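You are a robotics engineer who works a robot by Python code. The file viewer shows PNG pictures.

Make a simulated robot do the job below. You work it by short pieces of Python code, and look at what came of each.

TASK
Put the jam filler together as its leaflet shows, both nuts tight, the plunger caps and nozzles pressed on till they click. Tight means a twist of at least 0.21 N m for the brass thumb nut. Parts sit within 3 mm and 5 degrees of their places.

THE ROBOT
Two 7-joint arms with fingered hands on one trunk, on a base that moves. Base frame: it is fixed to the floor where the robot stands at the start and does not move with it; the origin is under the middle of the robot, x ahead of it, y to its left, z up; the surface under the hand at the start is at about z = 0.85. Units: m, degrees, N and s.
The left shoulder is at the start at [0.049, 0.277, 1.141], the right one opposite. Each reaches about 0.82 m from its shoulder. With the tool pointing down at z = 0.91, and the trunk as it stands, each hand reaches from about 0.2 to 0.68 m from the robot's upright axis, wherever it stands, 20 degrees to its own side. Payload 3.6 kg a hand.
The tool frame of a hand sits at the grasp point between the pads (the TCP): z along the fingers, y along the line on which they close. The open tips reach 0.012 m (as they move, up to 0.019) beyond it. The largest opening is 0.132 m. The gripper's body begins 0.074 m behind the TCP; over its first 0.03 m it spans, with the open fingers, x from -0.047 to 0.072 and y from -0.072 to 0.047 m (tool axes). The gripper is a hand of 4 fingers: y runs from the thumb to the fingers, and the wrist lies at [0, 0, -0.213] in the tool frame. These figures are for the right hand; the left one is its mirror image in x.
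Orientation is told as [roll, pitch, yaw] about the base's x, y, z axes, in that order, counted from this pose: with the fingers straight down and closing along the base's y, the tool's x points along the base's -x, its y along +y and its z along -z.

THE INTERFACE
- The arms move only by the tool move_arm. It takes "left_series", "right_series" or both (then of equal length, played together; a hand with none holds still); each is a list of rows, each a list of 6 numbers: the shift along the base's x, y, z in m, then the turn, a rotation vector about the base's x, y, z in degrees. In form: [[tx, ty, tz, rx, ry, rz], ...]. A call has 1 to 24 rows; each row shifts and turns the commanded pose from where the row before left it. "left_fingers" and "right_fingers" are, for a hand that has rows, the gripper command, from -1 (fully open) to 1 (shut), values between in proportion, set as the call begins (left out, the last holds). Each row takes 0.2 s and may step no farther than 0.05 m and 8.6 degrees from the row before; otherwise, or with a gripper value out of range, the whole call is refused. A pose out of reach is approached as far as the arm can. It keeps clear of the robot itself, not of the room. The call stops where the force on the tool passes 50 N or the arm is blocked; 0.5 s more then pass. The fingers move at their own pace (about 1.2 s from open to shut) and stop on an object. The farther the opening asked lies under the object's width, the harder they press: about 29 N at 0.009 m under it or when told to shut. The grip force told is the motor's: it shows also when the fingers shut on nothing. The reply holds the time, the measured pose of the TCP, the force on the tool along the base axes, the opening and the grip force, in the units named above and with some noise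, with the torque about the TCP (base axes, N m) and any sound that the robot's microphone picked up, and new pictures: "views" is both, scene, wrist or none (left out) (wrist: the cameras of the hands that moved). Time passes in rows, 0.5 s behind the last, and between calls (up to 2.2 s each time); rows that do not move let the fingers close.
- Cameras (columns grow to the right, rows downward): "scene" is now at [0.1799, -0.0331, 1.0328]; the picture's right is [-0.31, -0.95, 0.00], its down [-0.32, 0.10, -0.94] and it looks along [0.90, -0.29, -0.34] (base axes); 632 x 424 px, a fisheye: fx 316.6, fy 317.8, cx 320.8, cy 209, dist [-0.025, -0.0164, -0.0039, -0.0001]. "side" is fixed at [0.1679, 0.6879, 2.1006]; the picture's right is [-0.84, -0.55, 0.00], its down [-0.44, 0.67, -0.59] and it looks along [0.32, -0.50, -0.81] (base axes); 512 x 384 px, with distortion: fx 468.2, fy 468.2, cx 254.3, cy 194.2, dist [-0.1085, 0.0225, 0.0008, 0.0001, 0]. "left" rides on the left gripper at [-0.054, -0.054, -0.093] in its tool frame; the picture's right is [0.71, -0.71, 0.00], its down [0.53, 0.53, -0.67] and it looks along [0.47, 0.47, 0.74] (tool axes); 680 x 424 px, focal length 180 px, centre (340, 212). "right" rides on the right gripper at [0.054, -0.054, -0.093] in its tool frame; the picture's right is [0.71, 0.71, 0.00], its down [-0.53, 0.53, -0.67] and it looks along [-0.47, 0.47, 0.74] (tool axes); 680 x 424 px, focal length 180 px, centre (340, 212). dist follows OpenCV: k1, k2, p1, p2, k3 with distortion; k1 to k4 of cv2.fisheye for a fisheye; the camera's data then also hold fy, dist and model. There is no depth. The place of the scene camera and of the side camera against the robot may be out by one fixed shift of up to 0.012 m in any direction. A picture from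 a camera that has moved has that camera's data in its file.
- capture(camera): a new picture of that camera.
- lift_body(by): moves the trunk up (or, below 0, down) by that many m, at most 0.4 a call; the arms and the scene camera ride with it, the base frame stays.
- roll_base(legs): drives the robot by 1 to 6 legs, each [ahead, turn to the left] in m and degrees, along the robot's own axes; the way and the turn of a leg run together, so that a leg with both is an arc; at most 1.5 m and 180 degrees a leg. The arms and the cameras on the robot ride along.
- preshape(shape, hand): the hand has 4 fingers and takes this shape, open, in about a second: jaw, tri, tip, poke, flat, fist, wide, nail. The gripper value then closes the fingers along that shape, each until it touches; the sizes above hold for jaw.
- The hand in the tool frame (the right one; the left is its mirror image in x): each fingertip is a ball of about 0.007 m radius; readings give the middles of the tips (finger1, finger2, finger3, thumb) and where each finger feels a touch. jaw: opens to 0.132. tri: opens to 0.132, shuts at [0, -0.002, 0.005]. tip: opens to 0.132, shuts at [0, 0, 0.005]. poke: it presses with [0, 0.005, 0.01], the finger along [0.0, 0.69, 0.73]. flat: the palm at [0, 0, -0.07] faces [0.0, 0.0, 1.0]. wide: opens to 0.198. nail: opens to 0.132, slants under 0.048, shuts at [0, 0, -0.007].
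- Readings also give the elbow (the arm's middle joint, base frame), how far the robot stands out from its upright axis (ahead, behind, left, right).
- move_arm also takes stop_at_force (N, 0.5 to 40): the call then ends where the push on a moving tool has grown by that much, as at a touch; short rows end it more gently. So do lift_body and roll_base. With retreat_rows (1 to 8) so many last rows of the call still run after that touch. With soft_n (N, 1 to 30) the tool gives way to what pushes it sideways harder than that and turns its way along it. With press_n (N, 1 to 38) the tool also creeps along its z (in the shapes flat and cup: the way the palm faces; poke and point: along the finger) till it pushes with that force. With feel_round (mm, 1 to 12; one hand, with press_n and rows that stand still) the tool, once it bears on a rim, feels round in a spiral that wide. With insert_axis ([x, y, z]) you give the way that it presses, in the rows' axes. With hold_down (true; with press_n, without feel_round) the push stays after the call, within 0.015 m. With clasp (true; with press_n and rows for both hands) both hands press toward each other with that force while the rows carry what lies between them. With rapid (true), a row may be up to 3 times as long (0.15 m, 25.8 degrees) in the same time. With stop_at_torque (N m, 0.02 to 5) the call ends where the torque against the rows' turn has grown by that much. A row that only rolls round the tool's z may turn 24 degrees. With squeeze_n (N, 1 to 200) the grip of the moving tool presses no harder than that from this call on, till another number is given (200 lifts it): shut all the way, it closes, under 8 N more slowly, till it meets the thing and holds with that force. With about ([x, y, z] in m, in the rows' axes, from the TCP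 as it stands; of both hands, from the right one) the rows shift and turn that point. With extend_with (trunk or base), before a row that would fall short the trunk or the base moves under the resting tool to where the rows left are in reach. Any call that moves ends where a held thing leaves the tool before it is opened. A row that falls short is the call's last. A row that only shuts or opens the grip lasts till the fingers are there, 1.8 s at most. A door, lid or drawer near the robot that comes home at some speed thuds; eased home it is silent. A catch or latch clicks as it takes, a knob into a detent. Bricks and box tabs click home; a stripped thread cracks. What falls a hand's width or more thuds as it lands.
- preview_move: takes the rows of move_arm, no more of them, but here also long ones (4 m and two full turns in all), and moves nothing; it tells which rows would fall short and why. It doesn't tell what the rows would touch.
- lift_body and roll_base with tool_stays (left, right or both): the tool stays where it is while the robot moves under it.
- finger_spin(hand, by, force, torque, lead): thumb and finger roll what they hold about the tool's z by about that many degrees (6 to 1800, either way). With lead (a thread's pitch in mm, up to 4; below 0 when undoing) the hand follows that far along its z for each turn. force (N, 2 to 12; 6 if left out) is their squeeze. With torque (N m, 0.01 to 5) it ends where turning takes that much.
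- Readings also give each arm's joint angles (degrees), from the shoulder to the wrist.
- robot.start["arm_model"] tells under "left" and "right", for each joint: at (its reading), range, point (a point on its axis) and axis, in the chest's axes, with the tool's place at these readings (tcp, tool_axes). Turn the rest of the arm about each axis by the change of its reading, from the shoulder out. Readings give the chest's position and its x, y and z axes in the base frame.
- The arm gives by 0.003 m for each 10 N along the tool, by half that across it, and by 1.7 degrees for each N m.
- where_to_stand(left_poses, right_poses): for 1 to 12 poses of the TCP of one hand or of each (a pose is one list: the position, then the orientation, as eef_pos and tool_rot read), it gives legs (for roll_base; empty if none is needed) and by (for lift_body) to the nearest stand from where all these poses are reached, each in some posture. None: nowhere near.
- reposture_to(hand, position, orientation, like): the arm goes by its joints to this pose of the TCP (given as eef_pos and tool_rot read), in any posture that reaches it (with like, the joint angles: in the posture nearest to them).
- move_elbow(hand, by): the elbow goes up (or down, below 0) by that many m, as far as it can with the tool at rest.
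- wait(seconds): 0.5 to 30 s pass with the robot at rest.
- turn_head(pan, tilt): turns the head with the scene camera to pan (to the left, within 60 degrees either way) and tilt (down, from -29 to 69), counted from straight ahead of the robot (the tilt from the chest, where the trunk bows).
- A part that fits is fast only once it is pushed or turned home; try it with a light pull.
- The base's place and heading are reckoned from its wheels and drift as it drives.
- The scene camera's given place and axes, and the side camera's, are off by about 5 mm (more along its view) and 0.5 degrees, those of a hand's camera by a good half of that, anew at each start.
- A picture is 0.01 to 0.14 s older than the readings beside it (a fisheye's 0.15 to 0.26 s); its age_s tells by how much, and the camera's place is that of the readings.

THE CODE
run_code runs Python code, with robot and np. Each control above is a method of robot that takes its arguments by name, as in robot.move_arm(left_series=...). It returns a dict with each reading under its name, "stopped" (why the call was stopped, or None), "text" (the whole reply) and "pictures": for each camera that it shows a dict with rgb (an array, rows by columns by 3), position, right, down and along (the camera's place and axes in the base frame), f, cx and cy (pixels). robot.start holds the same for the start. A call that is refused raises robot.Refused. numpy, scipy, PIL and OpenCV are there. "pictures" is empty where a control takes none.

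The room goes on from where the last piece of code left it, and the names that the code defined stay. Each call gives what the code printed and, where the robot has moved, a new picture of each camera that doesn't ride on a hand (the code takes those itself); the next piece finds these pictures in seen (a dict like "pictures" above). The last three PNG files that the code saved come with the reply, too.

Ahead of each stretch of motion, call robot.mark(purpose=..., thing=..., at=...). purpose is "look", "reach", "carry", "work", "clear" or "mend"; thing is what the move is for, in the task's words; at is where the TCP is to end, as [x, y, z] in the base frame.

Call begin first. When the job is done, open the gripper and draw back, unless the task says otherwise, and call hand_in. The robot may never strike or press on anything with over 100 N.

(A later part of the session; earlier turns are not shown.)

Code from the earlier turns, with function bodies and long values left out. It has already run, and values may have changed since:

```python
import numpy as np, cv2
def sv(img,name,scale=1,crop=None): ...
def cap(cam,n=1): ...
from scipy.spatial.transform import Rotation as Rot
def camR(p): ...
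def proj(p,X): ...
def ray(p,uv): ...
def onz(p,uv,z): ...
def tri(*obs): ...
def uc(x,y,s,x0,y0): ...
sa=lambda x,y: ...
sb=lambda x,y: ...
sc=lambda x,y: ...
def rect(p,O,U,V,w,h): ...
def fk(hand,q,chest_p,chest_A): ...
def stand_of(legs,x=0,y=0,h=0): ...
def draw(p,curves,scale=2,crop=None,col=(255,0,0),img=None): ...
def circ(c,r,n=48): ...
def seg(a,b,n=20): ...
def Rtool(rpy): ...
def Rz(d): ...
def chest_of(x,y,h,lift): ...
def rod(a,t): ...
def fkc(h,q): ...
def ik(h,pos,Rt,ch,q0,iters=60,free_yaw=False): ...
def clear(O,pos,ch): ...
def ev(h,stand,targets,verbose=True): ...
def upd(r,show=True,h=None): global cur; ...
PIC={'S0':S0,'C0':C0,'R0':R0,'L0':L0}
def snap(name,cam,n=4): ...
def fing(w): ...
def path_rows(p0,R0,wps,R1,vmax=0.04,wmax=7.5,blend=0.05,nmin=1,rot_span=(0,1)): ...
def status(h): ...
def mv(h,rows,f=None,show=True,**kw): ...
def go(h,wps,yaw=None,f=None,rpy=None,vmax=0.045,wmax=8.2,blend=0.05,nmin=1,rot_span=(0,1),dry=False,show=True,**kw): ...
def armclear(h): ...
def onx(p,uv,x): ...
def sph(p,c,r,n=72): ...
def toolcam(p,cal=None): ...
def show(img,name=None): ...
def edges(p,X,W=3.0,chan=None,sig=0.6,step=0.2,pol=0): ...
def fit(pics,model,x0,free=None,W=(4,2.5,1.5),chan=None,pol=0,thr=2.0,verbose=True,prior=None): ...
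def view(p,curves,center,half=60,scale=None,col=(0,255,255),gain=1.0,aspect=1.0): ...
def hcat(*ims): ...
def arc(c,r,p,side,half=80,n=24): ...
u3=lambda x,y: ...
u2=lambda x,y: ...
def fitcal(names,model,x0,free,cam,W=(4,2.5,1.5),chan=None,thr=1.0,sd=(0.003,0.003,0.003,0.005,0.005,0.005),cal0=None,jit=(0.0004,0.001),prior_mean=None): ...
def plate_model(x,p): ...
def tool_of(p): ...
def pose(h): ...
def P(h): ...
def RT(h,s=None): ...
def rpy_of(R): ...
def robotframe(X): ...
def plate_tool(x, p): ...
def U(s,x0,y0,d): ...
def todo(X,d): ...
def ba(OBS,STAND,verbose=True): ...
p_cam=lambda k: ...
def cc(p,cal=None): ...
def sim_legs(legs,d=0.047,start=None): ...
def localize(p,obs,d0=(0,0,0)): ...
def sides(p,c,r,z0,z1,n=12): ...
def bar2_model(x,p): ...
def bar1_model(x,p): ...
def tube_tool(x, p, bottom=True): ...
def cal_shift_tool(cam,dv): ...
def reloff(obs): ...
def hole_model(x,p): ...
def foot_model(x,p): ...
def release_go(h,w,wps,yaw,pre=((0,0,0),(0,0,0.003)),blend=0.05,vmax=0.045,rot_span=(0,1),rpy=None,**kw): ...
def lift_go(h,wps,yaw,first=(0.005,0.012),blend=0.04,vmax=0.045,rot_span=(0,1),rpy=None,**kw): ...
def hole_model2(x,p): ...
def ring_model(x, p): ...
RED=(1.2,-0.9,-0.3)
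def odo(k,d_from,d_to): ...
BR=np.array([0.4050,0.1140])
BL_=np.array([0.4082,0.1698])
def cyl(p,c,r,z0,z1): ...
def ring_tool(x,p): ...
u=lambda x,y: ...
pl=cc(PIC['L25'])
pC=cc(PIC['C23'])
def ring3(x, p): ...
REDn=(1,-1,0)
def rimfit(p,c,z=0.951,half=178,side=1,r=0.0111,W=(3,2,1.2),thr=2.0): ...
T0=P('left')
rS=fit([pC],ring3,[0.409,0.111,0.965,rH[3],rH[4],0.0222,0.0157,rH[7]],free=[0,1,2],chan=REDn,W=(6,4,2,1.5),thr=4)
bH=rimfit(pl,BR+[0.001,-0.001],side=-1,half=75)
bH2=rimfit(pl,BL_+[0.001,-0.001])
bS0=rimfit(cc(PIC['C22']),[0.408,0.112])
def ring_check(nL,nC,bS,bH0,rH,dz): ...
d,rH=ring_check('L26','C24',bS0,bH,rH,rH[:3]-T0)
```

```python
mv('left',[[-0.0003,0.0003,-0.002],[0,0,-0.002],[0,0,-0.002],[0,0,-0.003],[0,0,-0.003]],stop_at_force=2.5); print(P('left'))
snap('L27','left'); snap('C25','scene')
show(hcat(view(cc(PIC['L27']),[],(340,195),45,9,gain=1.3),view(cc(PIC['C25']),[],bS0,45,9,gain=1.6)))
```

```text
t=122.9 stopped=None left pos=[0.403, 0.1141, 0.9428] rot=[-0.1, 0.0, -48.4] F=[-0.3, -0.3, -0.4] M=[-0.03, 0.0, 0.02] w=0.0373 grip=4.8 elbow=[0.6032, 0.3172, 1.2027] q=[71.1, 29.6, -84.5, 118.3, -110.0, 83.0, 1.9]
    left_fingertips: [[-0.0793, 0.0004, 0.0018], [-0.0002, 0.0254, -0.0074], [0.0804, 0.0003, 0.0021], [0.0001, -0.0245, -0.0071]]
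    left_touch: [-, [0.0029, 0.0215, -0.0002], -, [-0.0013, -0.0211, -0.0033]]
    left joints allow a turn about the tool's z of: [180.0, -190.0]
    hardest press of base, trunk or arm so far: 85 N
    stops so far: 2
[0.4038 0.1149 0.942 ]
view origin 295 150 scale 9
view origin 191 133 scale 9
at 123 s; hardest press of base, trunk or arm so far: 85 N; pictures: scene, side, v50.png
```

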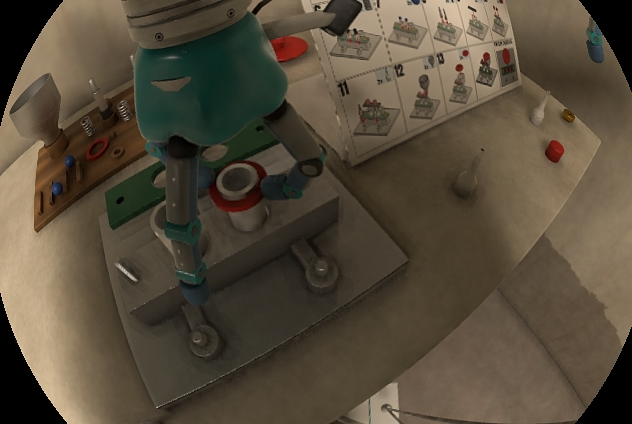

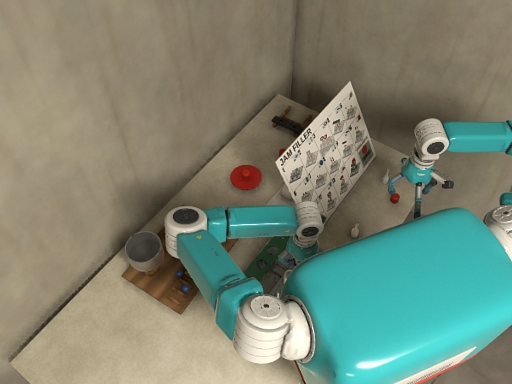

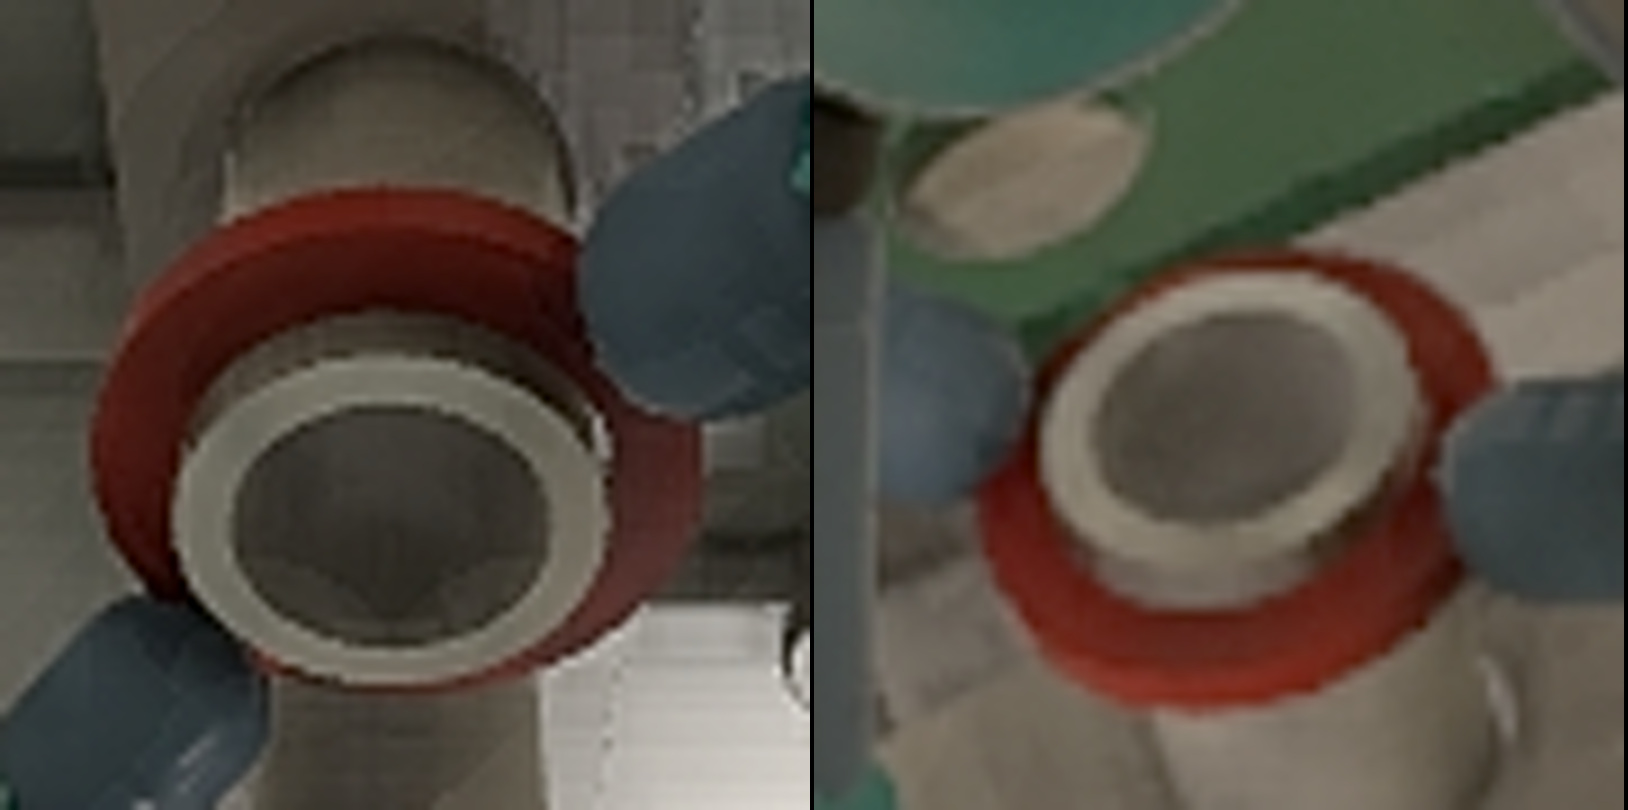

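```python
mv('left',[[0.0002,0,-0.005]]+[[0,0,-0.005]]*4+[[0,0,-0.003]],stop_at_force=3); print(P('left'))
robot.mark(purpose='clear',thing='first red ring',at=[0.405,0.114,0.99])
# next ring: obstacles round it
p20=cc(PIC['L20']); p21=cc(PIC['L21']); p22=cc(PIC['L22'])
xr1=fit([p21],ring_model,[0.6915,0.249,0.8645,0,0,0.0222,0.0157,0.0006],free=[0,1],chan=RED,W=(5,3,1.5))
xr1b=fit([p22],ring_model,[0.6915,0.249,0.8653,0,0,0.0222,0.0157,0.0006],free=[0,1],chan=RED,W=(5,3,1.5))
u=lambda x,y: uc(x,y,2,0,0)
for nm,uv,z in [('spring1 top',(588,442),0.891),('spring2 top',(555,345),0.891),('ball1',(690,441),0.8685),('ball2',(757,446),0.8685),('hopper holder',(617,488),0.88),('pl1 holder',(566,380),0.875),('pl2 holder',(480,275),0.875)]: print(nm,onz(p20,u(*uv),z))
show(view(p20,[],(320,200),75,7,gain=1.4))
```

```text
t=124.5 stopped=None left pos=[0.4044, 0.1141, 0.9137] rot=[0.0, 0.0, -48.4] F=[0.0, 0.2, -0.4] M=[-0.01, 0.0, 0.01] w=0.0373 grip=5.4 elbow=[0.5976, 0.3189, 1.1849] q=[68.6, 28.6, -87.0, 115.8, -113.4, 81.0, 0.9]
    left_fingertips: [[-0.0793, 0.0004, 0.0018], [-0.0002, 0.0254, -0.0074], [0.0804, 0.0003, 0.0021], [0.0001, -0.0245, -0.0071]]
    left_touch: [-, [0.003, 0.0227, -0.0012], -, [-0.0021, -0.0211, -0.0034]]
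    left joints allow a turn about the tool's z of: [180.0, -190.0]
    hardest press of base, trunk or arm so far: 85 N
    stops so far: 2
[0.4049 0.1162 0.9145]
fit [0.6925 0.2499 0.8645 0.     0.     0.0222 0.0157 0.0006] n 80 mad 0.1
fit [0.6917 0.2493 0.8653 0.     0.     0.0222 0.0157 0.0006] n 80 mad 0.12
spring1 top [0.7536 0.2533 0.891 ]
spring2 top [0.7267 0.1827 0.891 ]
ball1 [0.698  0.3024 0.8685]
ball2 [0.6524 0.3294 0.8685]
hopper holder [0.7712 0.3171 0.88  ]
pl1 holder [0.7459 0.2121 0.875 ]
pl2 holder [0.7459 0.1387 0.875 ]
view origin 245 125 scale 7
at 124 s; hardest press of base, trunk or arm so far: 85 N; pictures: scene, side, v51.png
```

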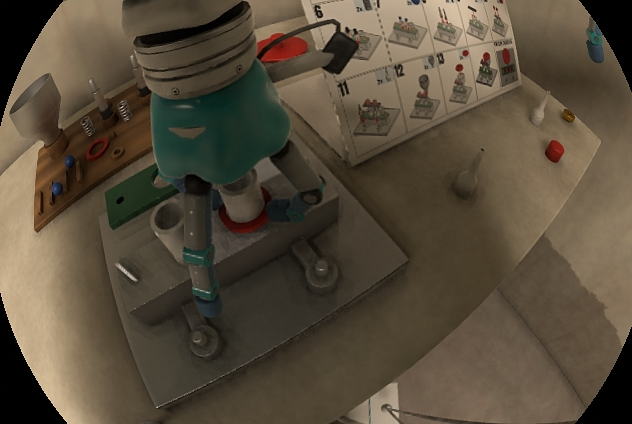

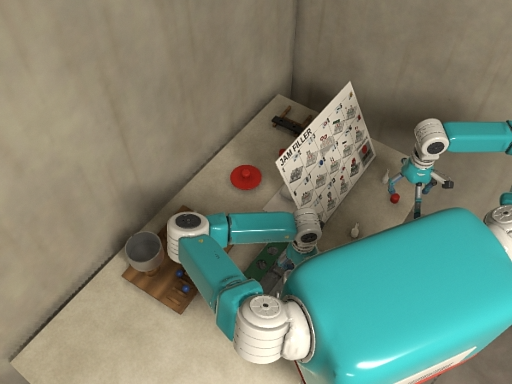

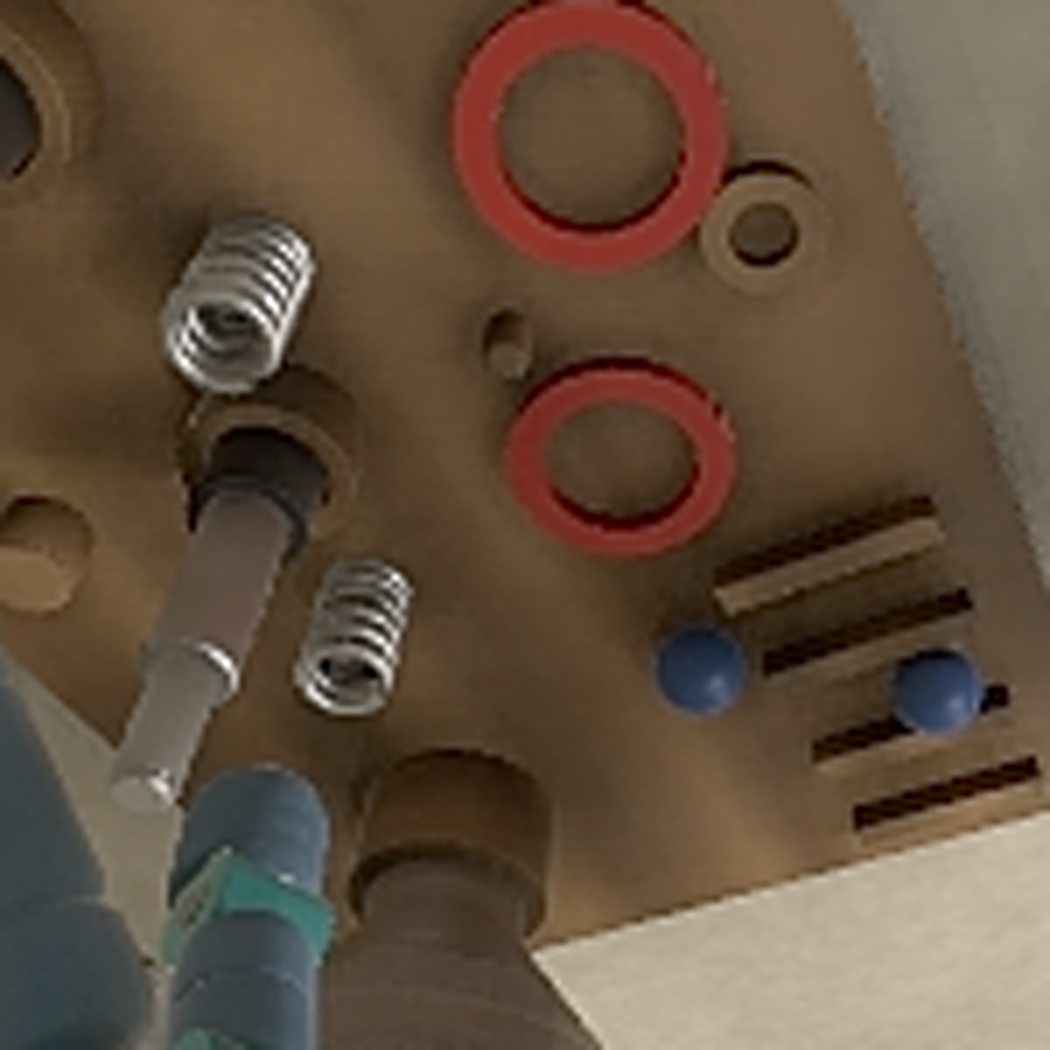

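```python
robot.mark(purpose='reach',thing='second red ring',at=[0.692,0.2495,0.86])
release_go('left',0.048,[[None,None,0.99],[0.64,0.245,0.99],[0.688,0.2495,0.96],[0.692,0.2495,0.897]],-104,pre=((0,0,0),(0,0,0.002),(0,0,0.006)),blend=[0.02,0.04,0.02],rot_span=(0.2,0.7),vmax=0.04); print(P('left'))
snap('L28','left'); snap('C26','scene'); pl=cc(PIC['L28'])
xr=fit([pl],ring_model,[0.692,0.2495,0.8645,0,0,0.0222,0.0157,0.0006],free=[0,1,2],chan=RED,W=(5,3,1.5)); print(xr[:3]-P('left'))
show(draw(pl,ring_model(xr,pl)+cyl(pl,[0.755,0.254],0.009,0.861,0.891)+cyl(pl,[0.7465,0.2127],0.008,0.89,0.93),2,col=(0,255,255)))
```

```text
t=129.9 stopped=None left pos=[0.6903, 0.2482, 0.8979] rot=[0.1, -0.1, -103.8] F=[0.5, -0.2, -0.3] M=[-0.06, 0.02, -0.01] w=0.0489 grip=0.1 elbow=[0.6329, 0.5018, 1.2411] q=[62.5, 64.2, -84.5, 96.6, -98.9, 64.4, -109.9]
    left_fingertips: [[-0.0956, 0.0, -0.0095], [0.0005, 0.0311, -0.0066], [0.0961, 0.0002, -0.0099], [0.0, -0.0319, -0.007]]
    left joints allow a turn about the tool's z of: [60.0, -280.0]
    hardest press of base, trunk or arm so far: 85 N
    stops so far: 2
[0.6918 0.2478 0.8978]
fit [0.692  0.2475 0.8648 0.     0.     0.0222 0.0157 0.0006] n 80 mad 0.12
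[ 0.0002 -0.0003 -0.0329]
at 130 s; hardest press of base, trunk or arm so far: 85 N; pictures: scene, side, v52.png
```

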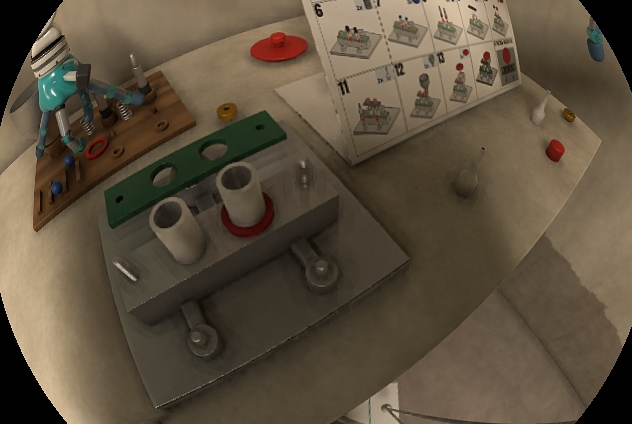

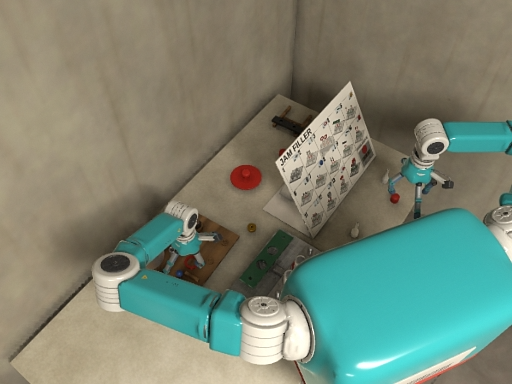

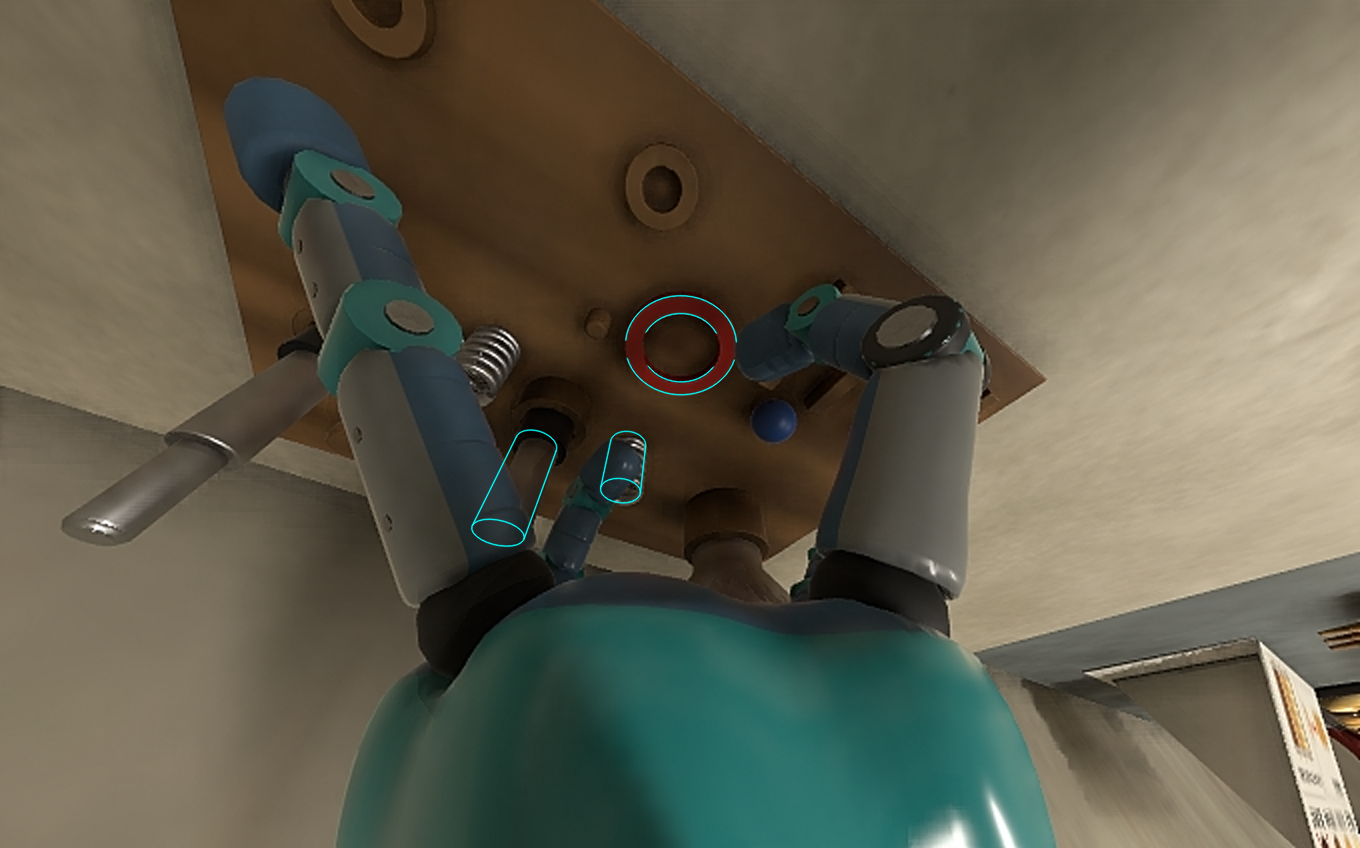

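```python
mv('left',[[0.0001,-0.0002,-0.008],[0.0001,-0.0001,-0.012],[0,0,-0.009]],show=False)
mv('left',[[0,0,-0.003]]*5,stop_at_force=2.5); print(P('left'))
snap('L29','left',2); pl=cc(PIC['L29'])
xr2=fit([pl],ring_model,[*(P('left')+[0,0,0.0055]),*xr[3:]],free=[0,1,2],chan=RED,W=(4,2,1.5)); dd=xr2[:3]-P('left'); print(dd)
show(view(pl,ring_model(xr2,pl),(340,215),80,5,gain=1.5))
if np.hypot(*dd[:2])<0.0016 and abs(dd[2]-0.0055)<0.002:
    mv('left',[[dd[0],dd[1],0]]+[[0,0,0]]*4,f=1.0,squeeze_n=5,press_n=3)
    robot.mark(purpose='carry',thing='second red ring',at=[0.408,0.170,0.93])
    mv('left',[[0,0,0.004],[0,0,0.008],[0,0,0.008]])
    snap('L30','left'); t=toolcam(PIC['L30'])
    xt=fit([t],ring_tool,[0,0,-0.004,0,0,0.0222,0.0157],free=[0,1,2,3,4],chan=RED,W=(5,3,1.5))
    show(view(t,ring_tool(xt,t),(340,215),80,5,gain=1.5))
```

```text
t=132.4 stopped=stopped in row 5 (left hand): the force on the tool changed by as much as was asked; the commanded pose now lies on the row's line, as far along as the tool got left pos=[0.6922, 0.2475, 0.8594] rot=[0.2, -0.1, -103.8] F=[-0.8, -0.9, 2.4] M=[0.01, -0.08, -0.04] w=0.049 grip=0.1 elbow=[0.6312, 0.4932, 1.2184] q=[59.4, 60.6, -85.5, 92.0, -101.3, 61.1, -110.7]
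    left_fingertips: [[-0.0956, 0.0, -0.0095], [0.0005, 0.0311, -0.0066], [0.0961, 0.0002, -0.0099], [0.0, -0.0319, -0.007]]
    left_touch: [-, [0.0007, 0.0269, -0.0003], -, [0.0014, -0.0273, 0.0003]]
    left joints allow a turn about the tool's z of: [60.0, -290.0]
    hardest press of base, trunk or arm so far: 85 N
    stops so far: 2
    stopped in row 5 (left hand): the force on the tool changed by as much as was asked; the commanded pose now lies on the row's line, as far along as the tool got
[0.6925 0.2467 0.8594]
fit [0.6925 0.2468 0.8651 0.     0.     0.0222 0.0157 0.0006] n 80 mad 0.11
[-0.0001  0.0001  0.0057]
view origin 260 135 scale 5
t=133.9 stopped=None left pos=[0.6904, 0.2473, 0.8603] rot=[0.1, -0.1, -103.8] F=[0.2, 0.3, 3.1] M=[0.03, 0.02, 0.02] w=0.0394 grip=5.6 elbow=[0.6312, 0.4932, 1.2184] q=[59.4, 60.6, -85.5, 92.0, -101.3, 61.2, -110.7]
    left_mean force: [0.17, -0.11, 2.8]
    left_fingertips: [[-0.091, -0.0001, -0.005], [0.0007, 0.0269, -0.0071], [0.0912, 0.0003, -0.005], [-0.0004, -0.0245, -0.0072]]
    left_touch: [[-0.0905, 0.0, -0.0008], [0.0012, 0.022, -0.0049], [0.091, 0.0001, -0.0004], [-0.0008, -0.0207, -0.0039]]
    left joints allow a turn about the tool's z of: [60.0, -290.0]
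    hardest press of base, trunk or arm so far: 85 N
    stops so far: 2
t=135.0 stopped=None left pos=[0.6912, 0.2469, 0.879] rot=[0.1, -0.1, -103.8] F=[0.0, -0.7, 1.3] M=[-0.02, 0.01, 0.0] w=0.0394 grip=5.3 elbow=[0.6307, 0.4984, 1.2283] q=[60.8, 62.4, -84.8, 94.4, -100.3, 62.8, -110.2]
    left_fingertips: [[-0.0873, 0.0001, -0.0012], [0.0, 0.0265, -0.0077], [0.0869, 0.0001, -0.0025], [-0.0004, -0.0245, -0.0072]]
    left_touch: [-, [0.0024, 0.0226, -0.0027], -, [-0.0014, -0.0203, -0.0038]]
    left joints allow a turn about the tool's z of: [60.0, -290.0]
    hardest press of base, trunk or arm so far: 85 N
    stops so far: 2
fit [ 0.0004  0.0014 -0.0042  0.0424  0.0289  0.0222  0.0157] n 93 mad 0.1
view origin 260 135 scale 5
at 135 s; hardest press of base, trunk or arm so far: 85 N; pictures: scene, side, v53.png, v54.png
```

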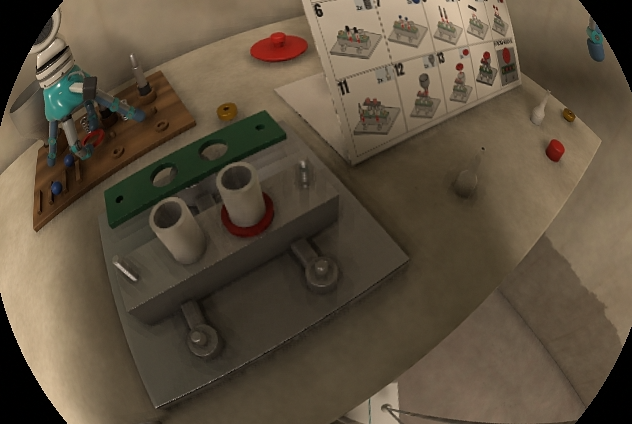

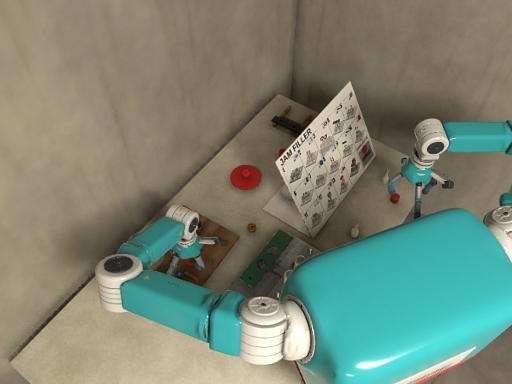

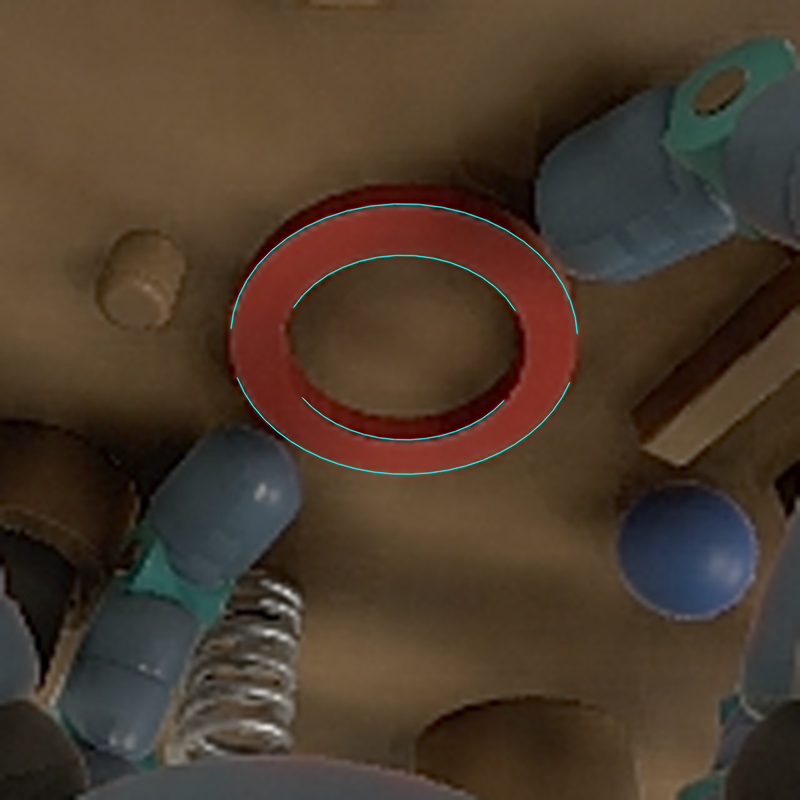

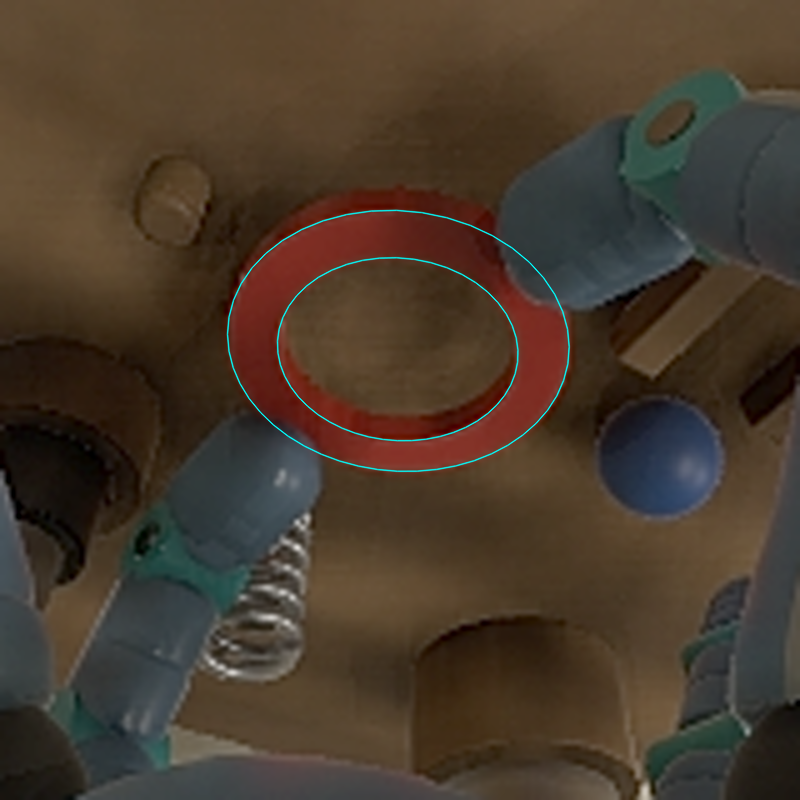

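```python
go('left',[[0.688,0.247,0.985],[0.4075,0.170,0.995],[0.4075,0.170,0.960]],yaw=-48,vmax=0.035,blend=[0.04,0.025],rot_span=(0.3,0.9)); print(P('left'))
snap('L31','left'); snap('C27','scene'); pl=cc(PIC['L31']); pC=cc(PIC['C27']); T0=P('left')
rH=fit([pl],ring3,[T0[0]+0.001,T0[1]+0.001,T0[2]+0.004,-0.02,0.03,0.0222,0.0157,0.0047],free=[0,1,2,3,4],chan=REDn,W=(5,3,1.5),thr=4)
rS=fit([pC],ring3,[*(rH[:3]+[0.0043,-0.0023,-0.0032]),*rH[3:]],free=[0,1,2],chan=REDn,W=(6,4,2,1.5),thr=4)
bH=rimfit(pl,BL_,side=-1,half=75); bHR=rimfit(pl,BR,W=(6,3,1.5)); print('L from R',bHR+[0.0028,0.056,0])
bSL=rimfit(cc(PIC['C26']),[0.411,0.168]); bSR=rimfit(cc(PIC['C26']),[0.408,0.112]); bSR2=rimfit(pC,[0.408,0.112]); bSL=bSL+bSR2-bSR
d=reloff([(pC,bSL,rS[:3]),(pl,bH,rH[:3])])
show(hcat(view(pl,ring3(rH,pl)+[circ(bH,0.0111),circ(bHR,0.0111)],(340,160),85,5,gain=1.3),view(pC,ring3(rS,pC)+[circ(bSL,0.0111),circ(bSR2,0.0111)],[0.408,0.15,0.955],70,6,gain=1.6)))
```

```text
t=138.2 stopped=None left pos=[0.4093, 0.1695, 0.9611] rot=[0.2, 0.2, -47.8] F=[-0.1, 0.8, -0.1] M=[-0.01, -0.01, -0.03] w=0.0394 grip=5.0 elbow=[0.6205, 0.3584, 1.2121] q=[70.2, 38.2, -83.6, 131.0, -109.9, 85.0, 6.0]
    left_fingertips: [[-0.0873, 0.0001, -0.0012], [0.0, 0.0265, -0.0077], [0.0869, 0.0001, -0.0025], [-0.0004, -0.0245, -0.0072]]
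    left_touch: [-, [0.0024, 0.0231, -0.0012], -, [-0.0007, -0.0212, -0.0029]]
    left joints allow a turn about the tool's z of: [190.0, -180.0]
    hardest press of base, trunk or arm so far: 85 N
    stops so far: 2
[0.4085 0.17   0.9602]
fit [0.4094 0.1717 0.9633 0.0128 0.0684 0.0222 0.0157 0.0047] n 94 mad 0.1
fit [0.4147 0.1683 0.9653 0.0128 0.0684 0.0222 0.0157 0.0047] n 90 mad 0.1
fit [0.4075 0.1694 0.951 ] n 36 mad 0.01
fit [0.4047 0.1142 0.951 ] n 36 mad 0.11
L from R [0.4075 0.1702 0.951 ]
fit [0.4108 0.1672 0.951 ] n 36 mad 0.03
fit [0.408  0.1123 0.951 ] n 36 mad 0.01
fit [0.4081 0.1124 0.951 ] n 32 mad 0.2
held - target [0.002  0.0004 0.0154] res [0.00068, 0.00064]
view origin 255 75 scale 5
view origin 116 129 scale 6
at 138 s; hardest press of base, trunk or arm so far: 85 N; pictures: scene, side, v55.png
```

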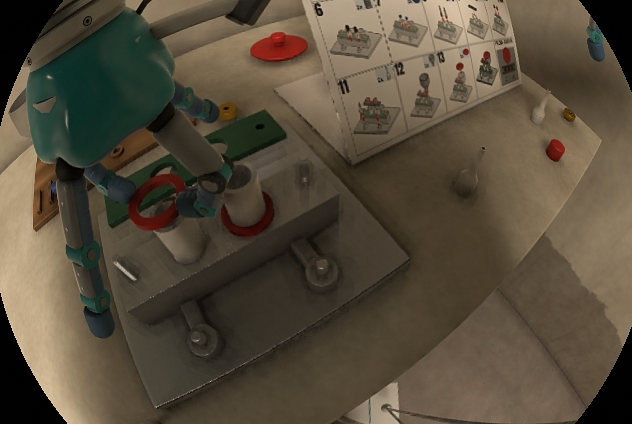

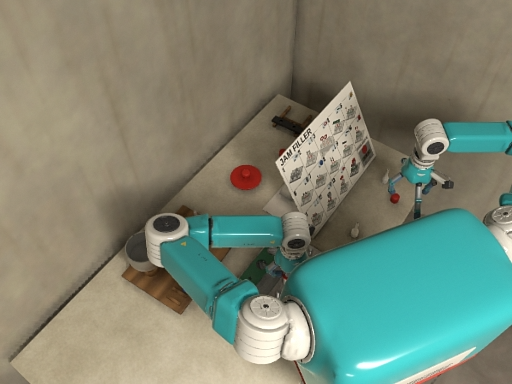

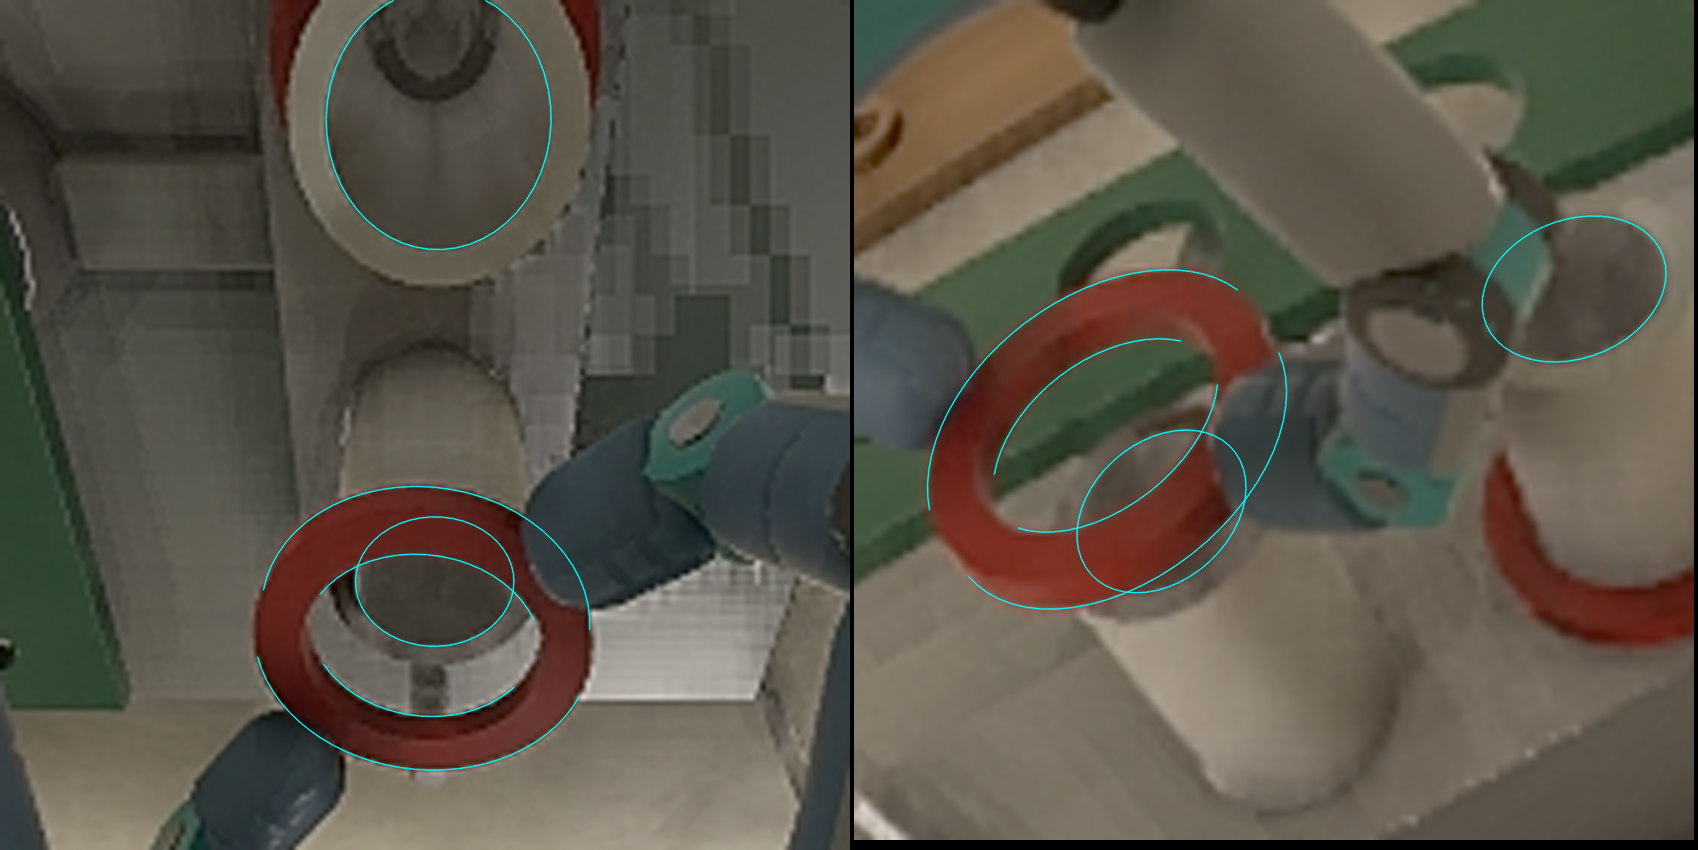

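```python
robot.mark(purpose='work',thing='second red ring',at=[0.4075,0.17,0.914])
mv('left',[[-0.001,-0.0003,-0.004,-0.2,-1.4,0],[-0.0009,-0.0003,-0.003,-0.2,-1.4,0]],show=False)
rH2=rH.copy(); rH2[3:5]=[0.005,0.02]
d,rH=ring_check('L32','C28',bSL,bH,rH2,rH[:3]-T0)
```

```text
fit [0.4081 0.1706 0.9586 0.0137 0.0194 0.0222 0.0157 0.0047] n 94 mad 0.12
fit [0.413  0.1674 0.9563 0.0137 0.0194 0.0222 0.0157 0.0047] n 89 mad 0.13
fit [0.4085 0.1715 0.951 ] n 36 mad 0.13
held - target [-0.0002 -0.0003  0.0073] res [0.00032, 0.00029]
view origin 295 150 scale 9
view origin 121 168 scale 9
at 139 s; hardest press of base, trunk or arm so far: 85 N; pictures: scene, side, v56.png
```

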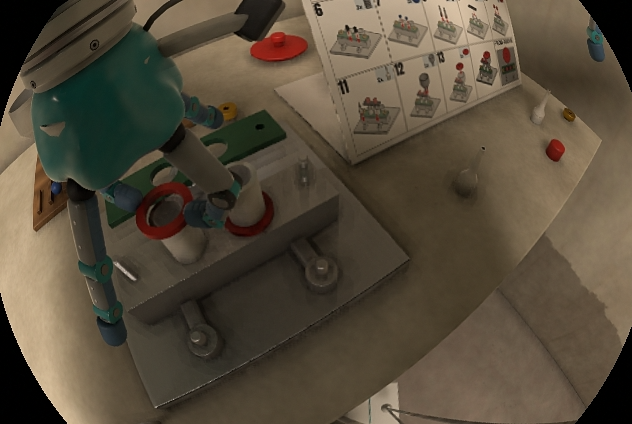

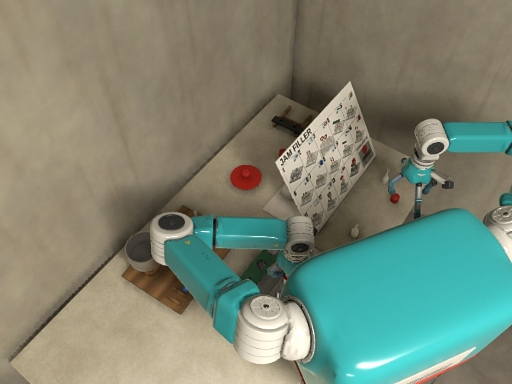

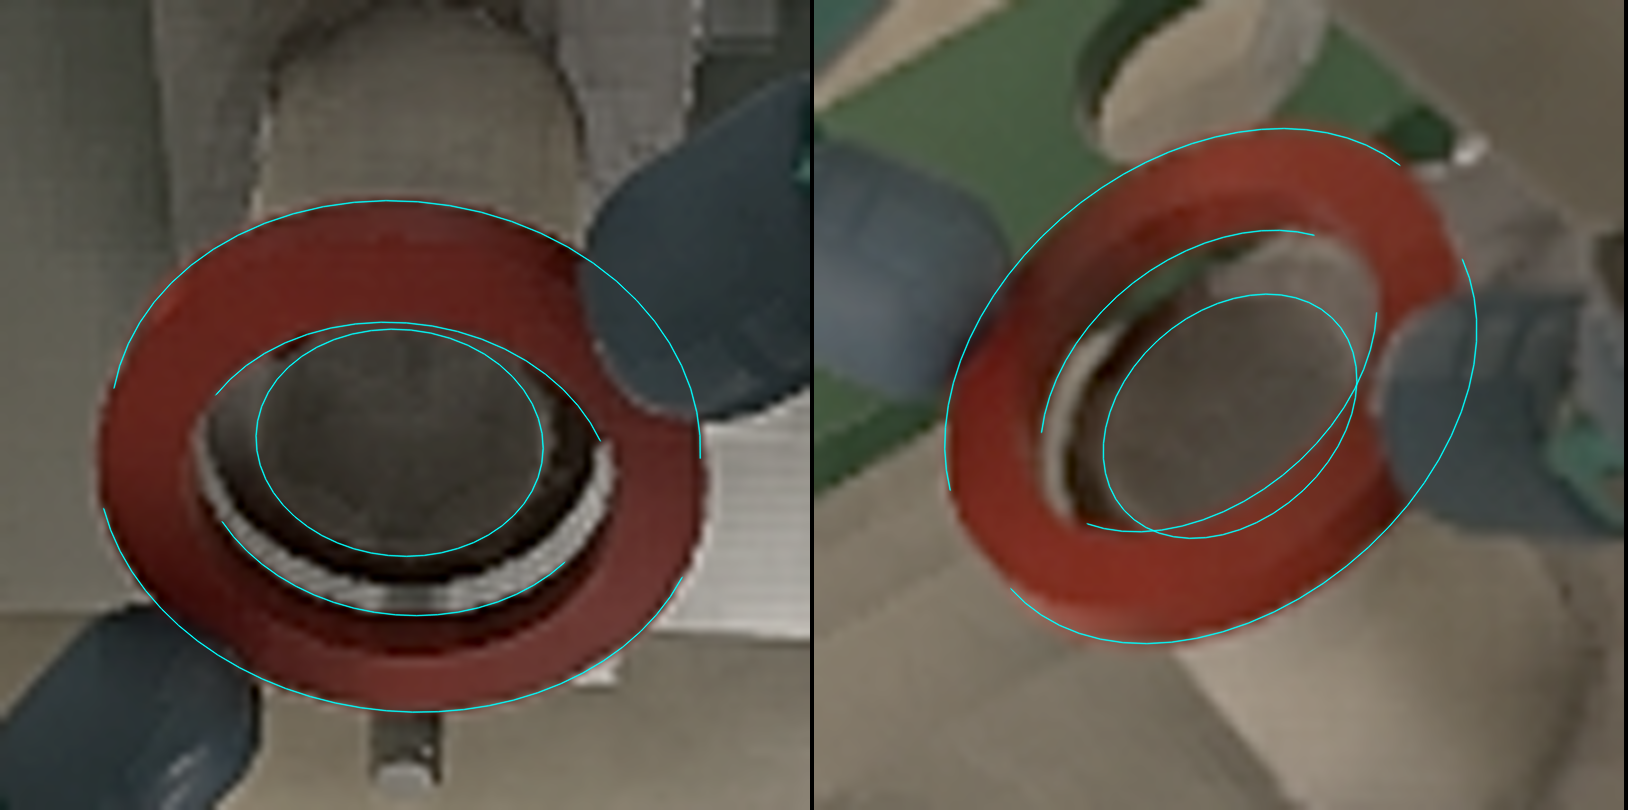

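```python
mv('left',[[0.0002,0.0002,-0.002],[0,0,-0.002],[0,0,-0.003],[0,0,-0.004]]+[[0,0,-0.005]]*6,stop_at_force=2.8); print(P('left'))
snap('L33','left'); snap('C29','scene')
show(hcat(view(cc(PIC['L33']),[],(340,215),60,7,gain=1.3),view(cc(PIC['C29']),[],[0.41,0.15,0.92],70,6,gain=1.6)))
```

```text
t=141.5 stopped=None left pos=[0.4055, 0.1682, 0.914] rot=[1.9, -1.8, -48.0] F=[0.3, -0.8, -0.4] M=[0.0, 0.02, 0.01] w=0.0394 grip=5.2 elbow=[0.6123, 0.3549, 1.1807] q=[66.3, 34.6, -89.5, 127.3, -119.4, 83.9, 7.0]
    left_fingertips: [[-0.0873, 0.0001, -0.0012], [0.0, 0.0265, -0.0077], [0.0869, 0.0001, -0.0025], [-0.0004, -0.0245, -0.0072]]
    left_touch: [-, [0.0018, 0.0222, -0.0012], -, [-0.0013, -0.0218, -0.0028]]
    left joints allow a turn about the tool's z of: [210.0, -190.0]
    hardest press of base, trunk or arm so far: 85 N
    stops so far: 2
[0.4068 0.1681 0.9132]
view origin 280 155 scale 7
view origin 131 155 scale 6
at 142 s; hardest press of base, trunk or arm so far: 85 N; pictures: scene, side, v57.png
```

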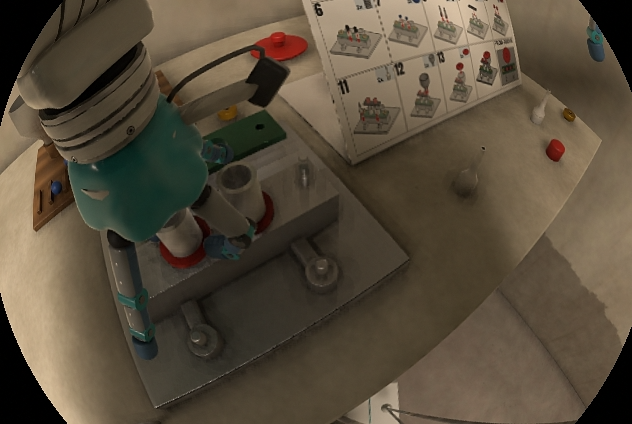

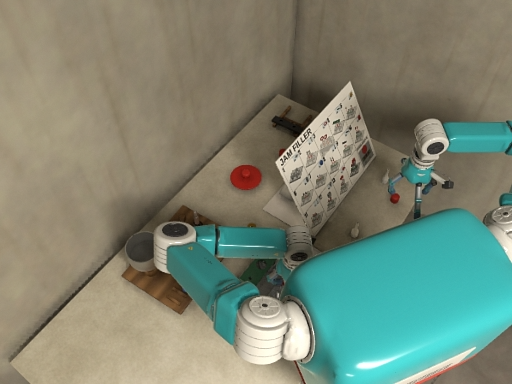

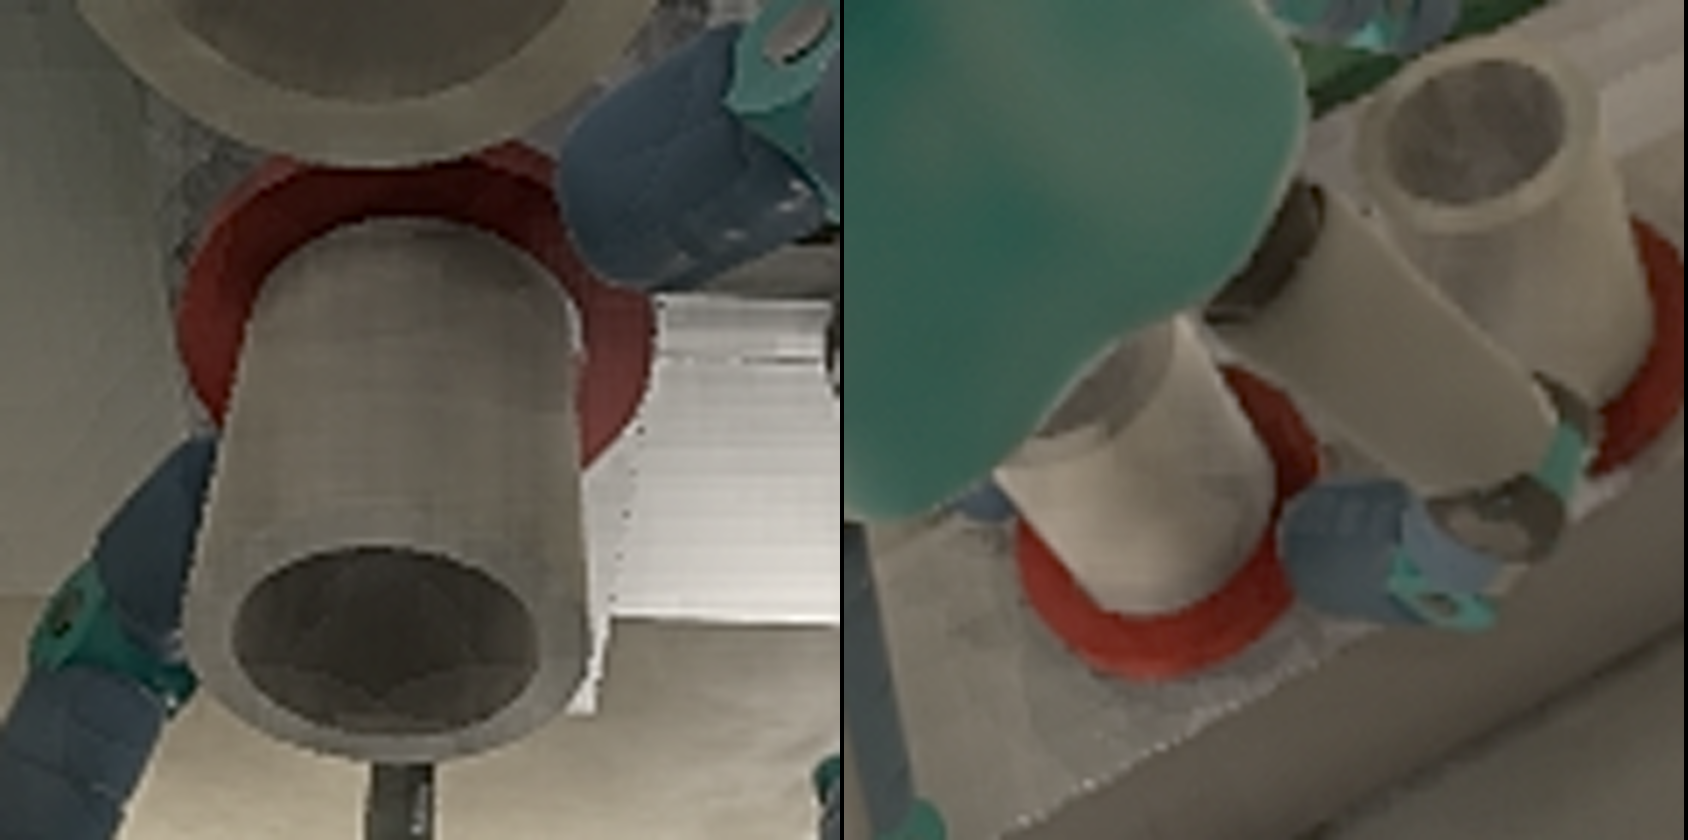

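```python
robot.mark(purpose='clear',thing='second red ring',at=[0.497,0.137,0.985])
release_go('left',0.048,[[None,None,0.985],[0.497,0.137,0.985]],-48,pre=((0,0,0),(0,0,0.002),(0,0,0.006)),blend=0.02,vmax=0.035); print(P('left'))
robot.mark(purpose='reach',thing='green clamp plate',at=[0.497,0.137,0.906])
upd(robot.preshape(shape='jaw',hand='left'),False)
snap('L34','left'); snap('C30','scene'); pl=cc(PIC['L34']); pC=cc(PIC['C30'])
GRN=(-1,1.3,-0.3)
def plate3(x,p,holes=True):
    # centre of top face, yaw of the long axis, tilt rx ry, thickness
    R=Rot.from_rotvec([x[4],x[5],0]).as_matrix()@Rz(np.degrees(x[3])); c=np.array(x[:3]); o=R.T@(p['position']-c); q={'position':o}; th=x[6]; L,W,d1,r1,d2,r2=0.1,0.025,0.028,x[7],0.082,0.0046
    z=lambda b: -th if b else 0
    out=[seg([-L*.95,W,z(o[1]>W)],[L*.95,W,z(o[1]>W)],40),seg([-L*.95,-W,z(o[1]<-W)],[L*.95,-W,z(o[1]<-W)],40),seg([-L,-W*.8,z(o[0]<-L)],[-L,W*.8,z(o[0]<-L)],10),seg([L,-W*.8,z(o[0]>L)],[L,W*.8,z(o[0]>L)],10)]
    if holes:
        for s in (-1,1): out+=[arc([s*d1,0,0],r1,q,1,70,16),arc([s*d1,0,-th],r1,q,-1,55,12)]
    return [X@R.T+c for X in out]
xpl=fit([pl],plate3,[0.497,0.137,0.905,np.radians(87),0,0,0.005,0.0155],free=[0,1,2,3],chan=GRN,W=(6,4,2,1.5),thr=1)
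show(draw(pl,plate3(xpl,pl),2,col=(0,255,255)))
for dz in (-0.06,):
    for tgt in ([0.412,0.2235,0.925],[0.4065,0.142,0.912]):
        print(robot.preview_move(left_series=[[*(np.array(tgt)+[0,0,0.06]-P('left')),0,0,0],[0,0,-0.06,0,0,0]])['text'])
```

```text
t=145.1 stopped=None left pos=[0.4974, 0.1367, 0.9855] rot=[0.3, -0.4, -47.9] F=[0.0, 0.0, 0.2] M=[-0.02, 0.0, 0.04] w=0.0484 grip=0.0 elbow=[0.6349, 0.3881, 1.2415] q=[72.8, 45.5, -78.5, 119.3, -102.0, 82.9, -12.8]
    left_fingertips: [[-0.0947, 0.0002, -0.0077], [-0.0001, 0.0294, -0.0069], [0.0924, -0.0002, -0.0058], [-0.0009, -0.0314, -0.0068]]
    left joints allow a turn about the tool's z of: [160.0, -190.0]
    hardest press of base, trunk or arm so far: 85 N
    stops so far: 2
[0.4974 0.1392 0.986 ]
fit [0.5014 0.1356 0.9051 1.5031 0.     0.     0.005  0.0155] n 144 mad 0.11
every row is in reach
left fingertips at the last pose, as now bent (base frame): [[0.457, 0.17, 0.916], [0.463, 0.268, 0.918], [0.363, 0.276, 0.919], [0.358, 0.174, 0.918]]
every row is in reach
left fingertips at the last pose, as now bent (base frame): [[0.452, 0.089, 0.903], [0.458, 0.187, 0.905], [0.357, 0.195, 0.906], [0.353, 0.093, 0.905]]
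at 146 s; hardest press of base, trunk or arm so far: 85 N; pictures: scene, side, v58.png
```

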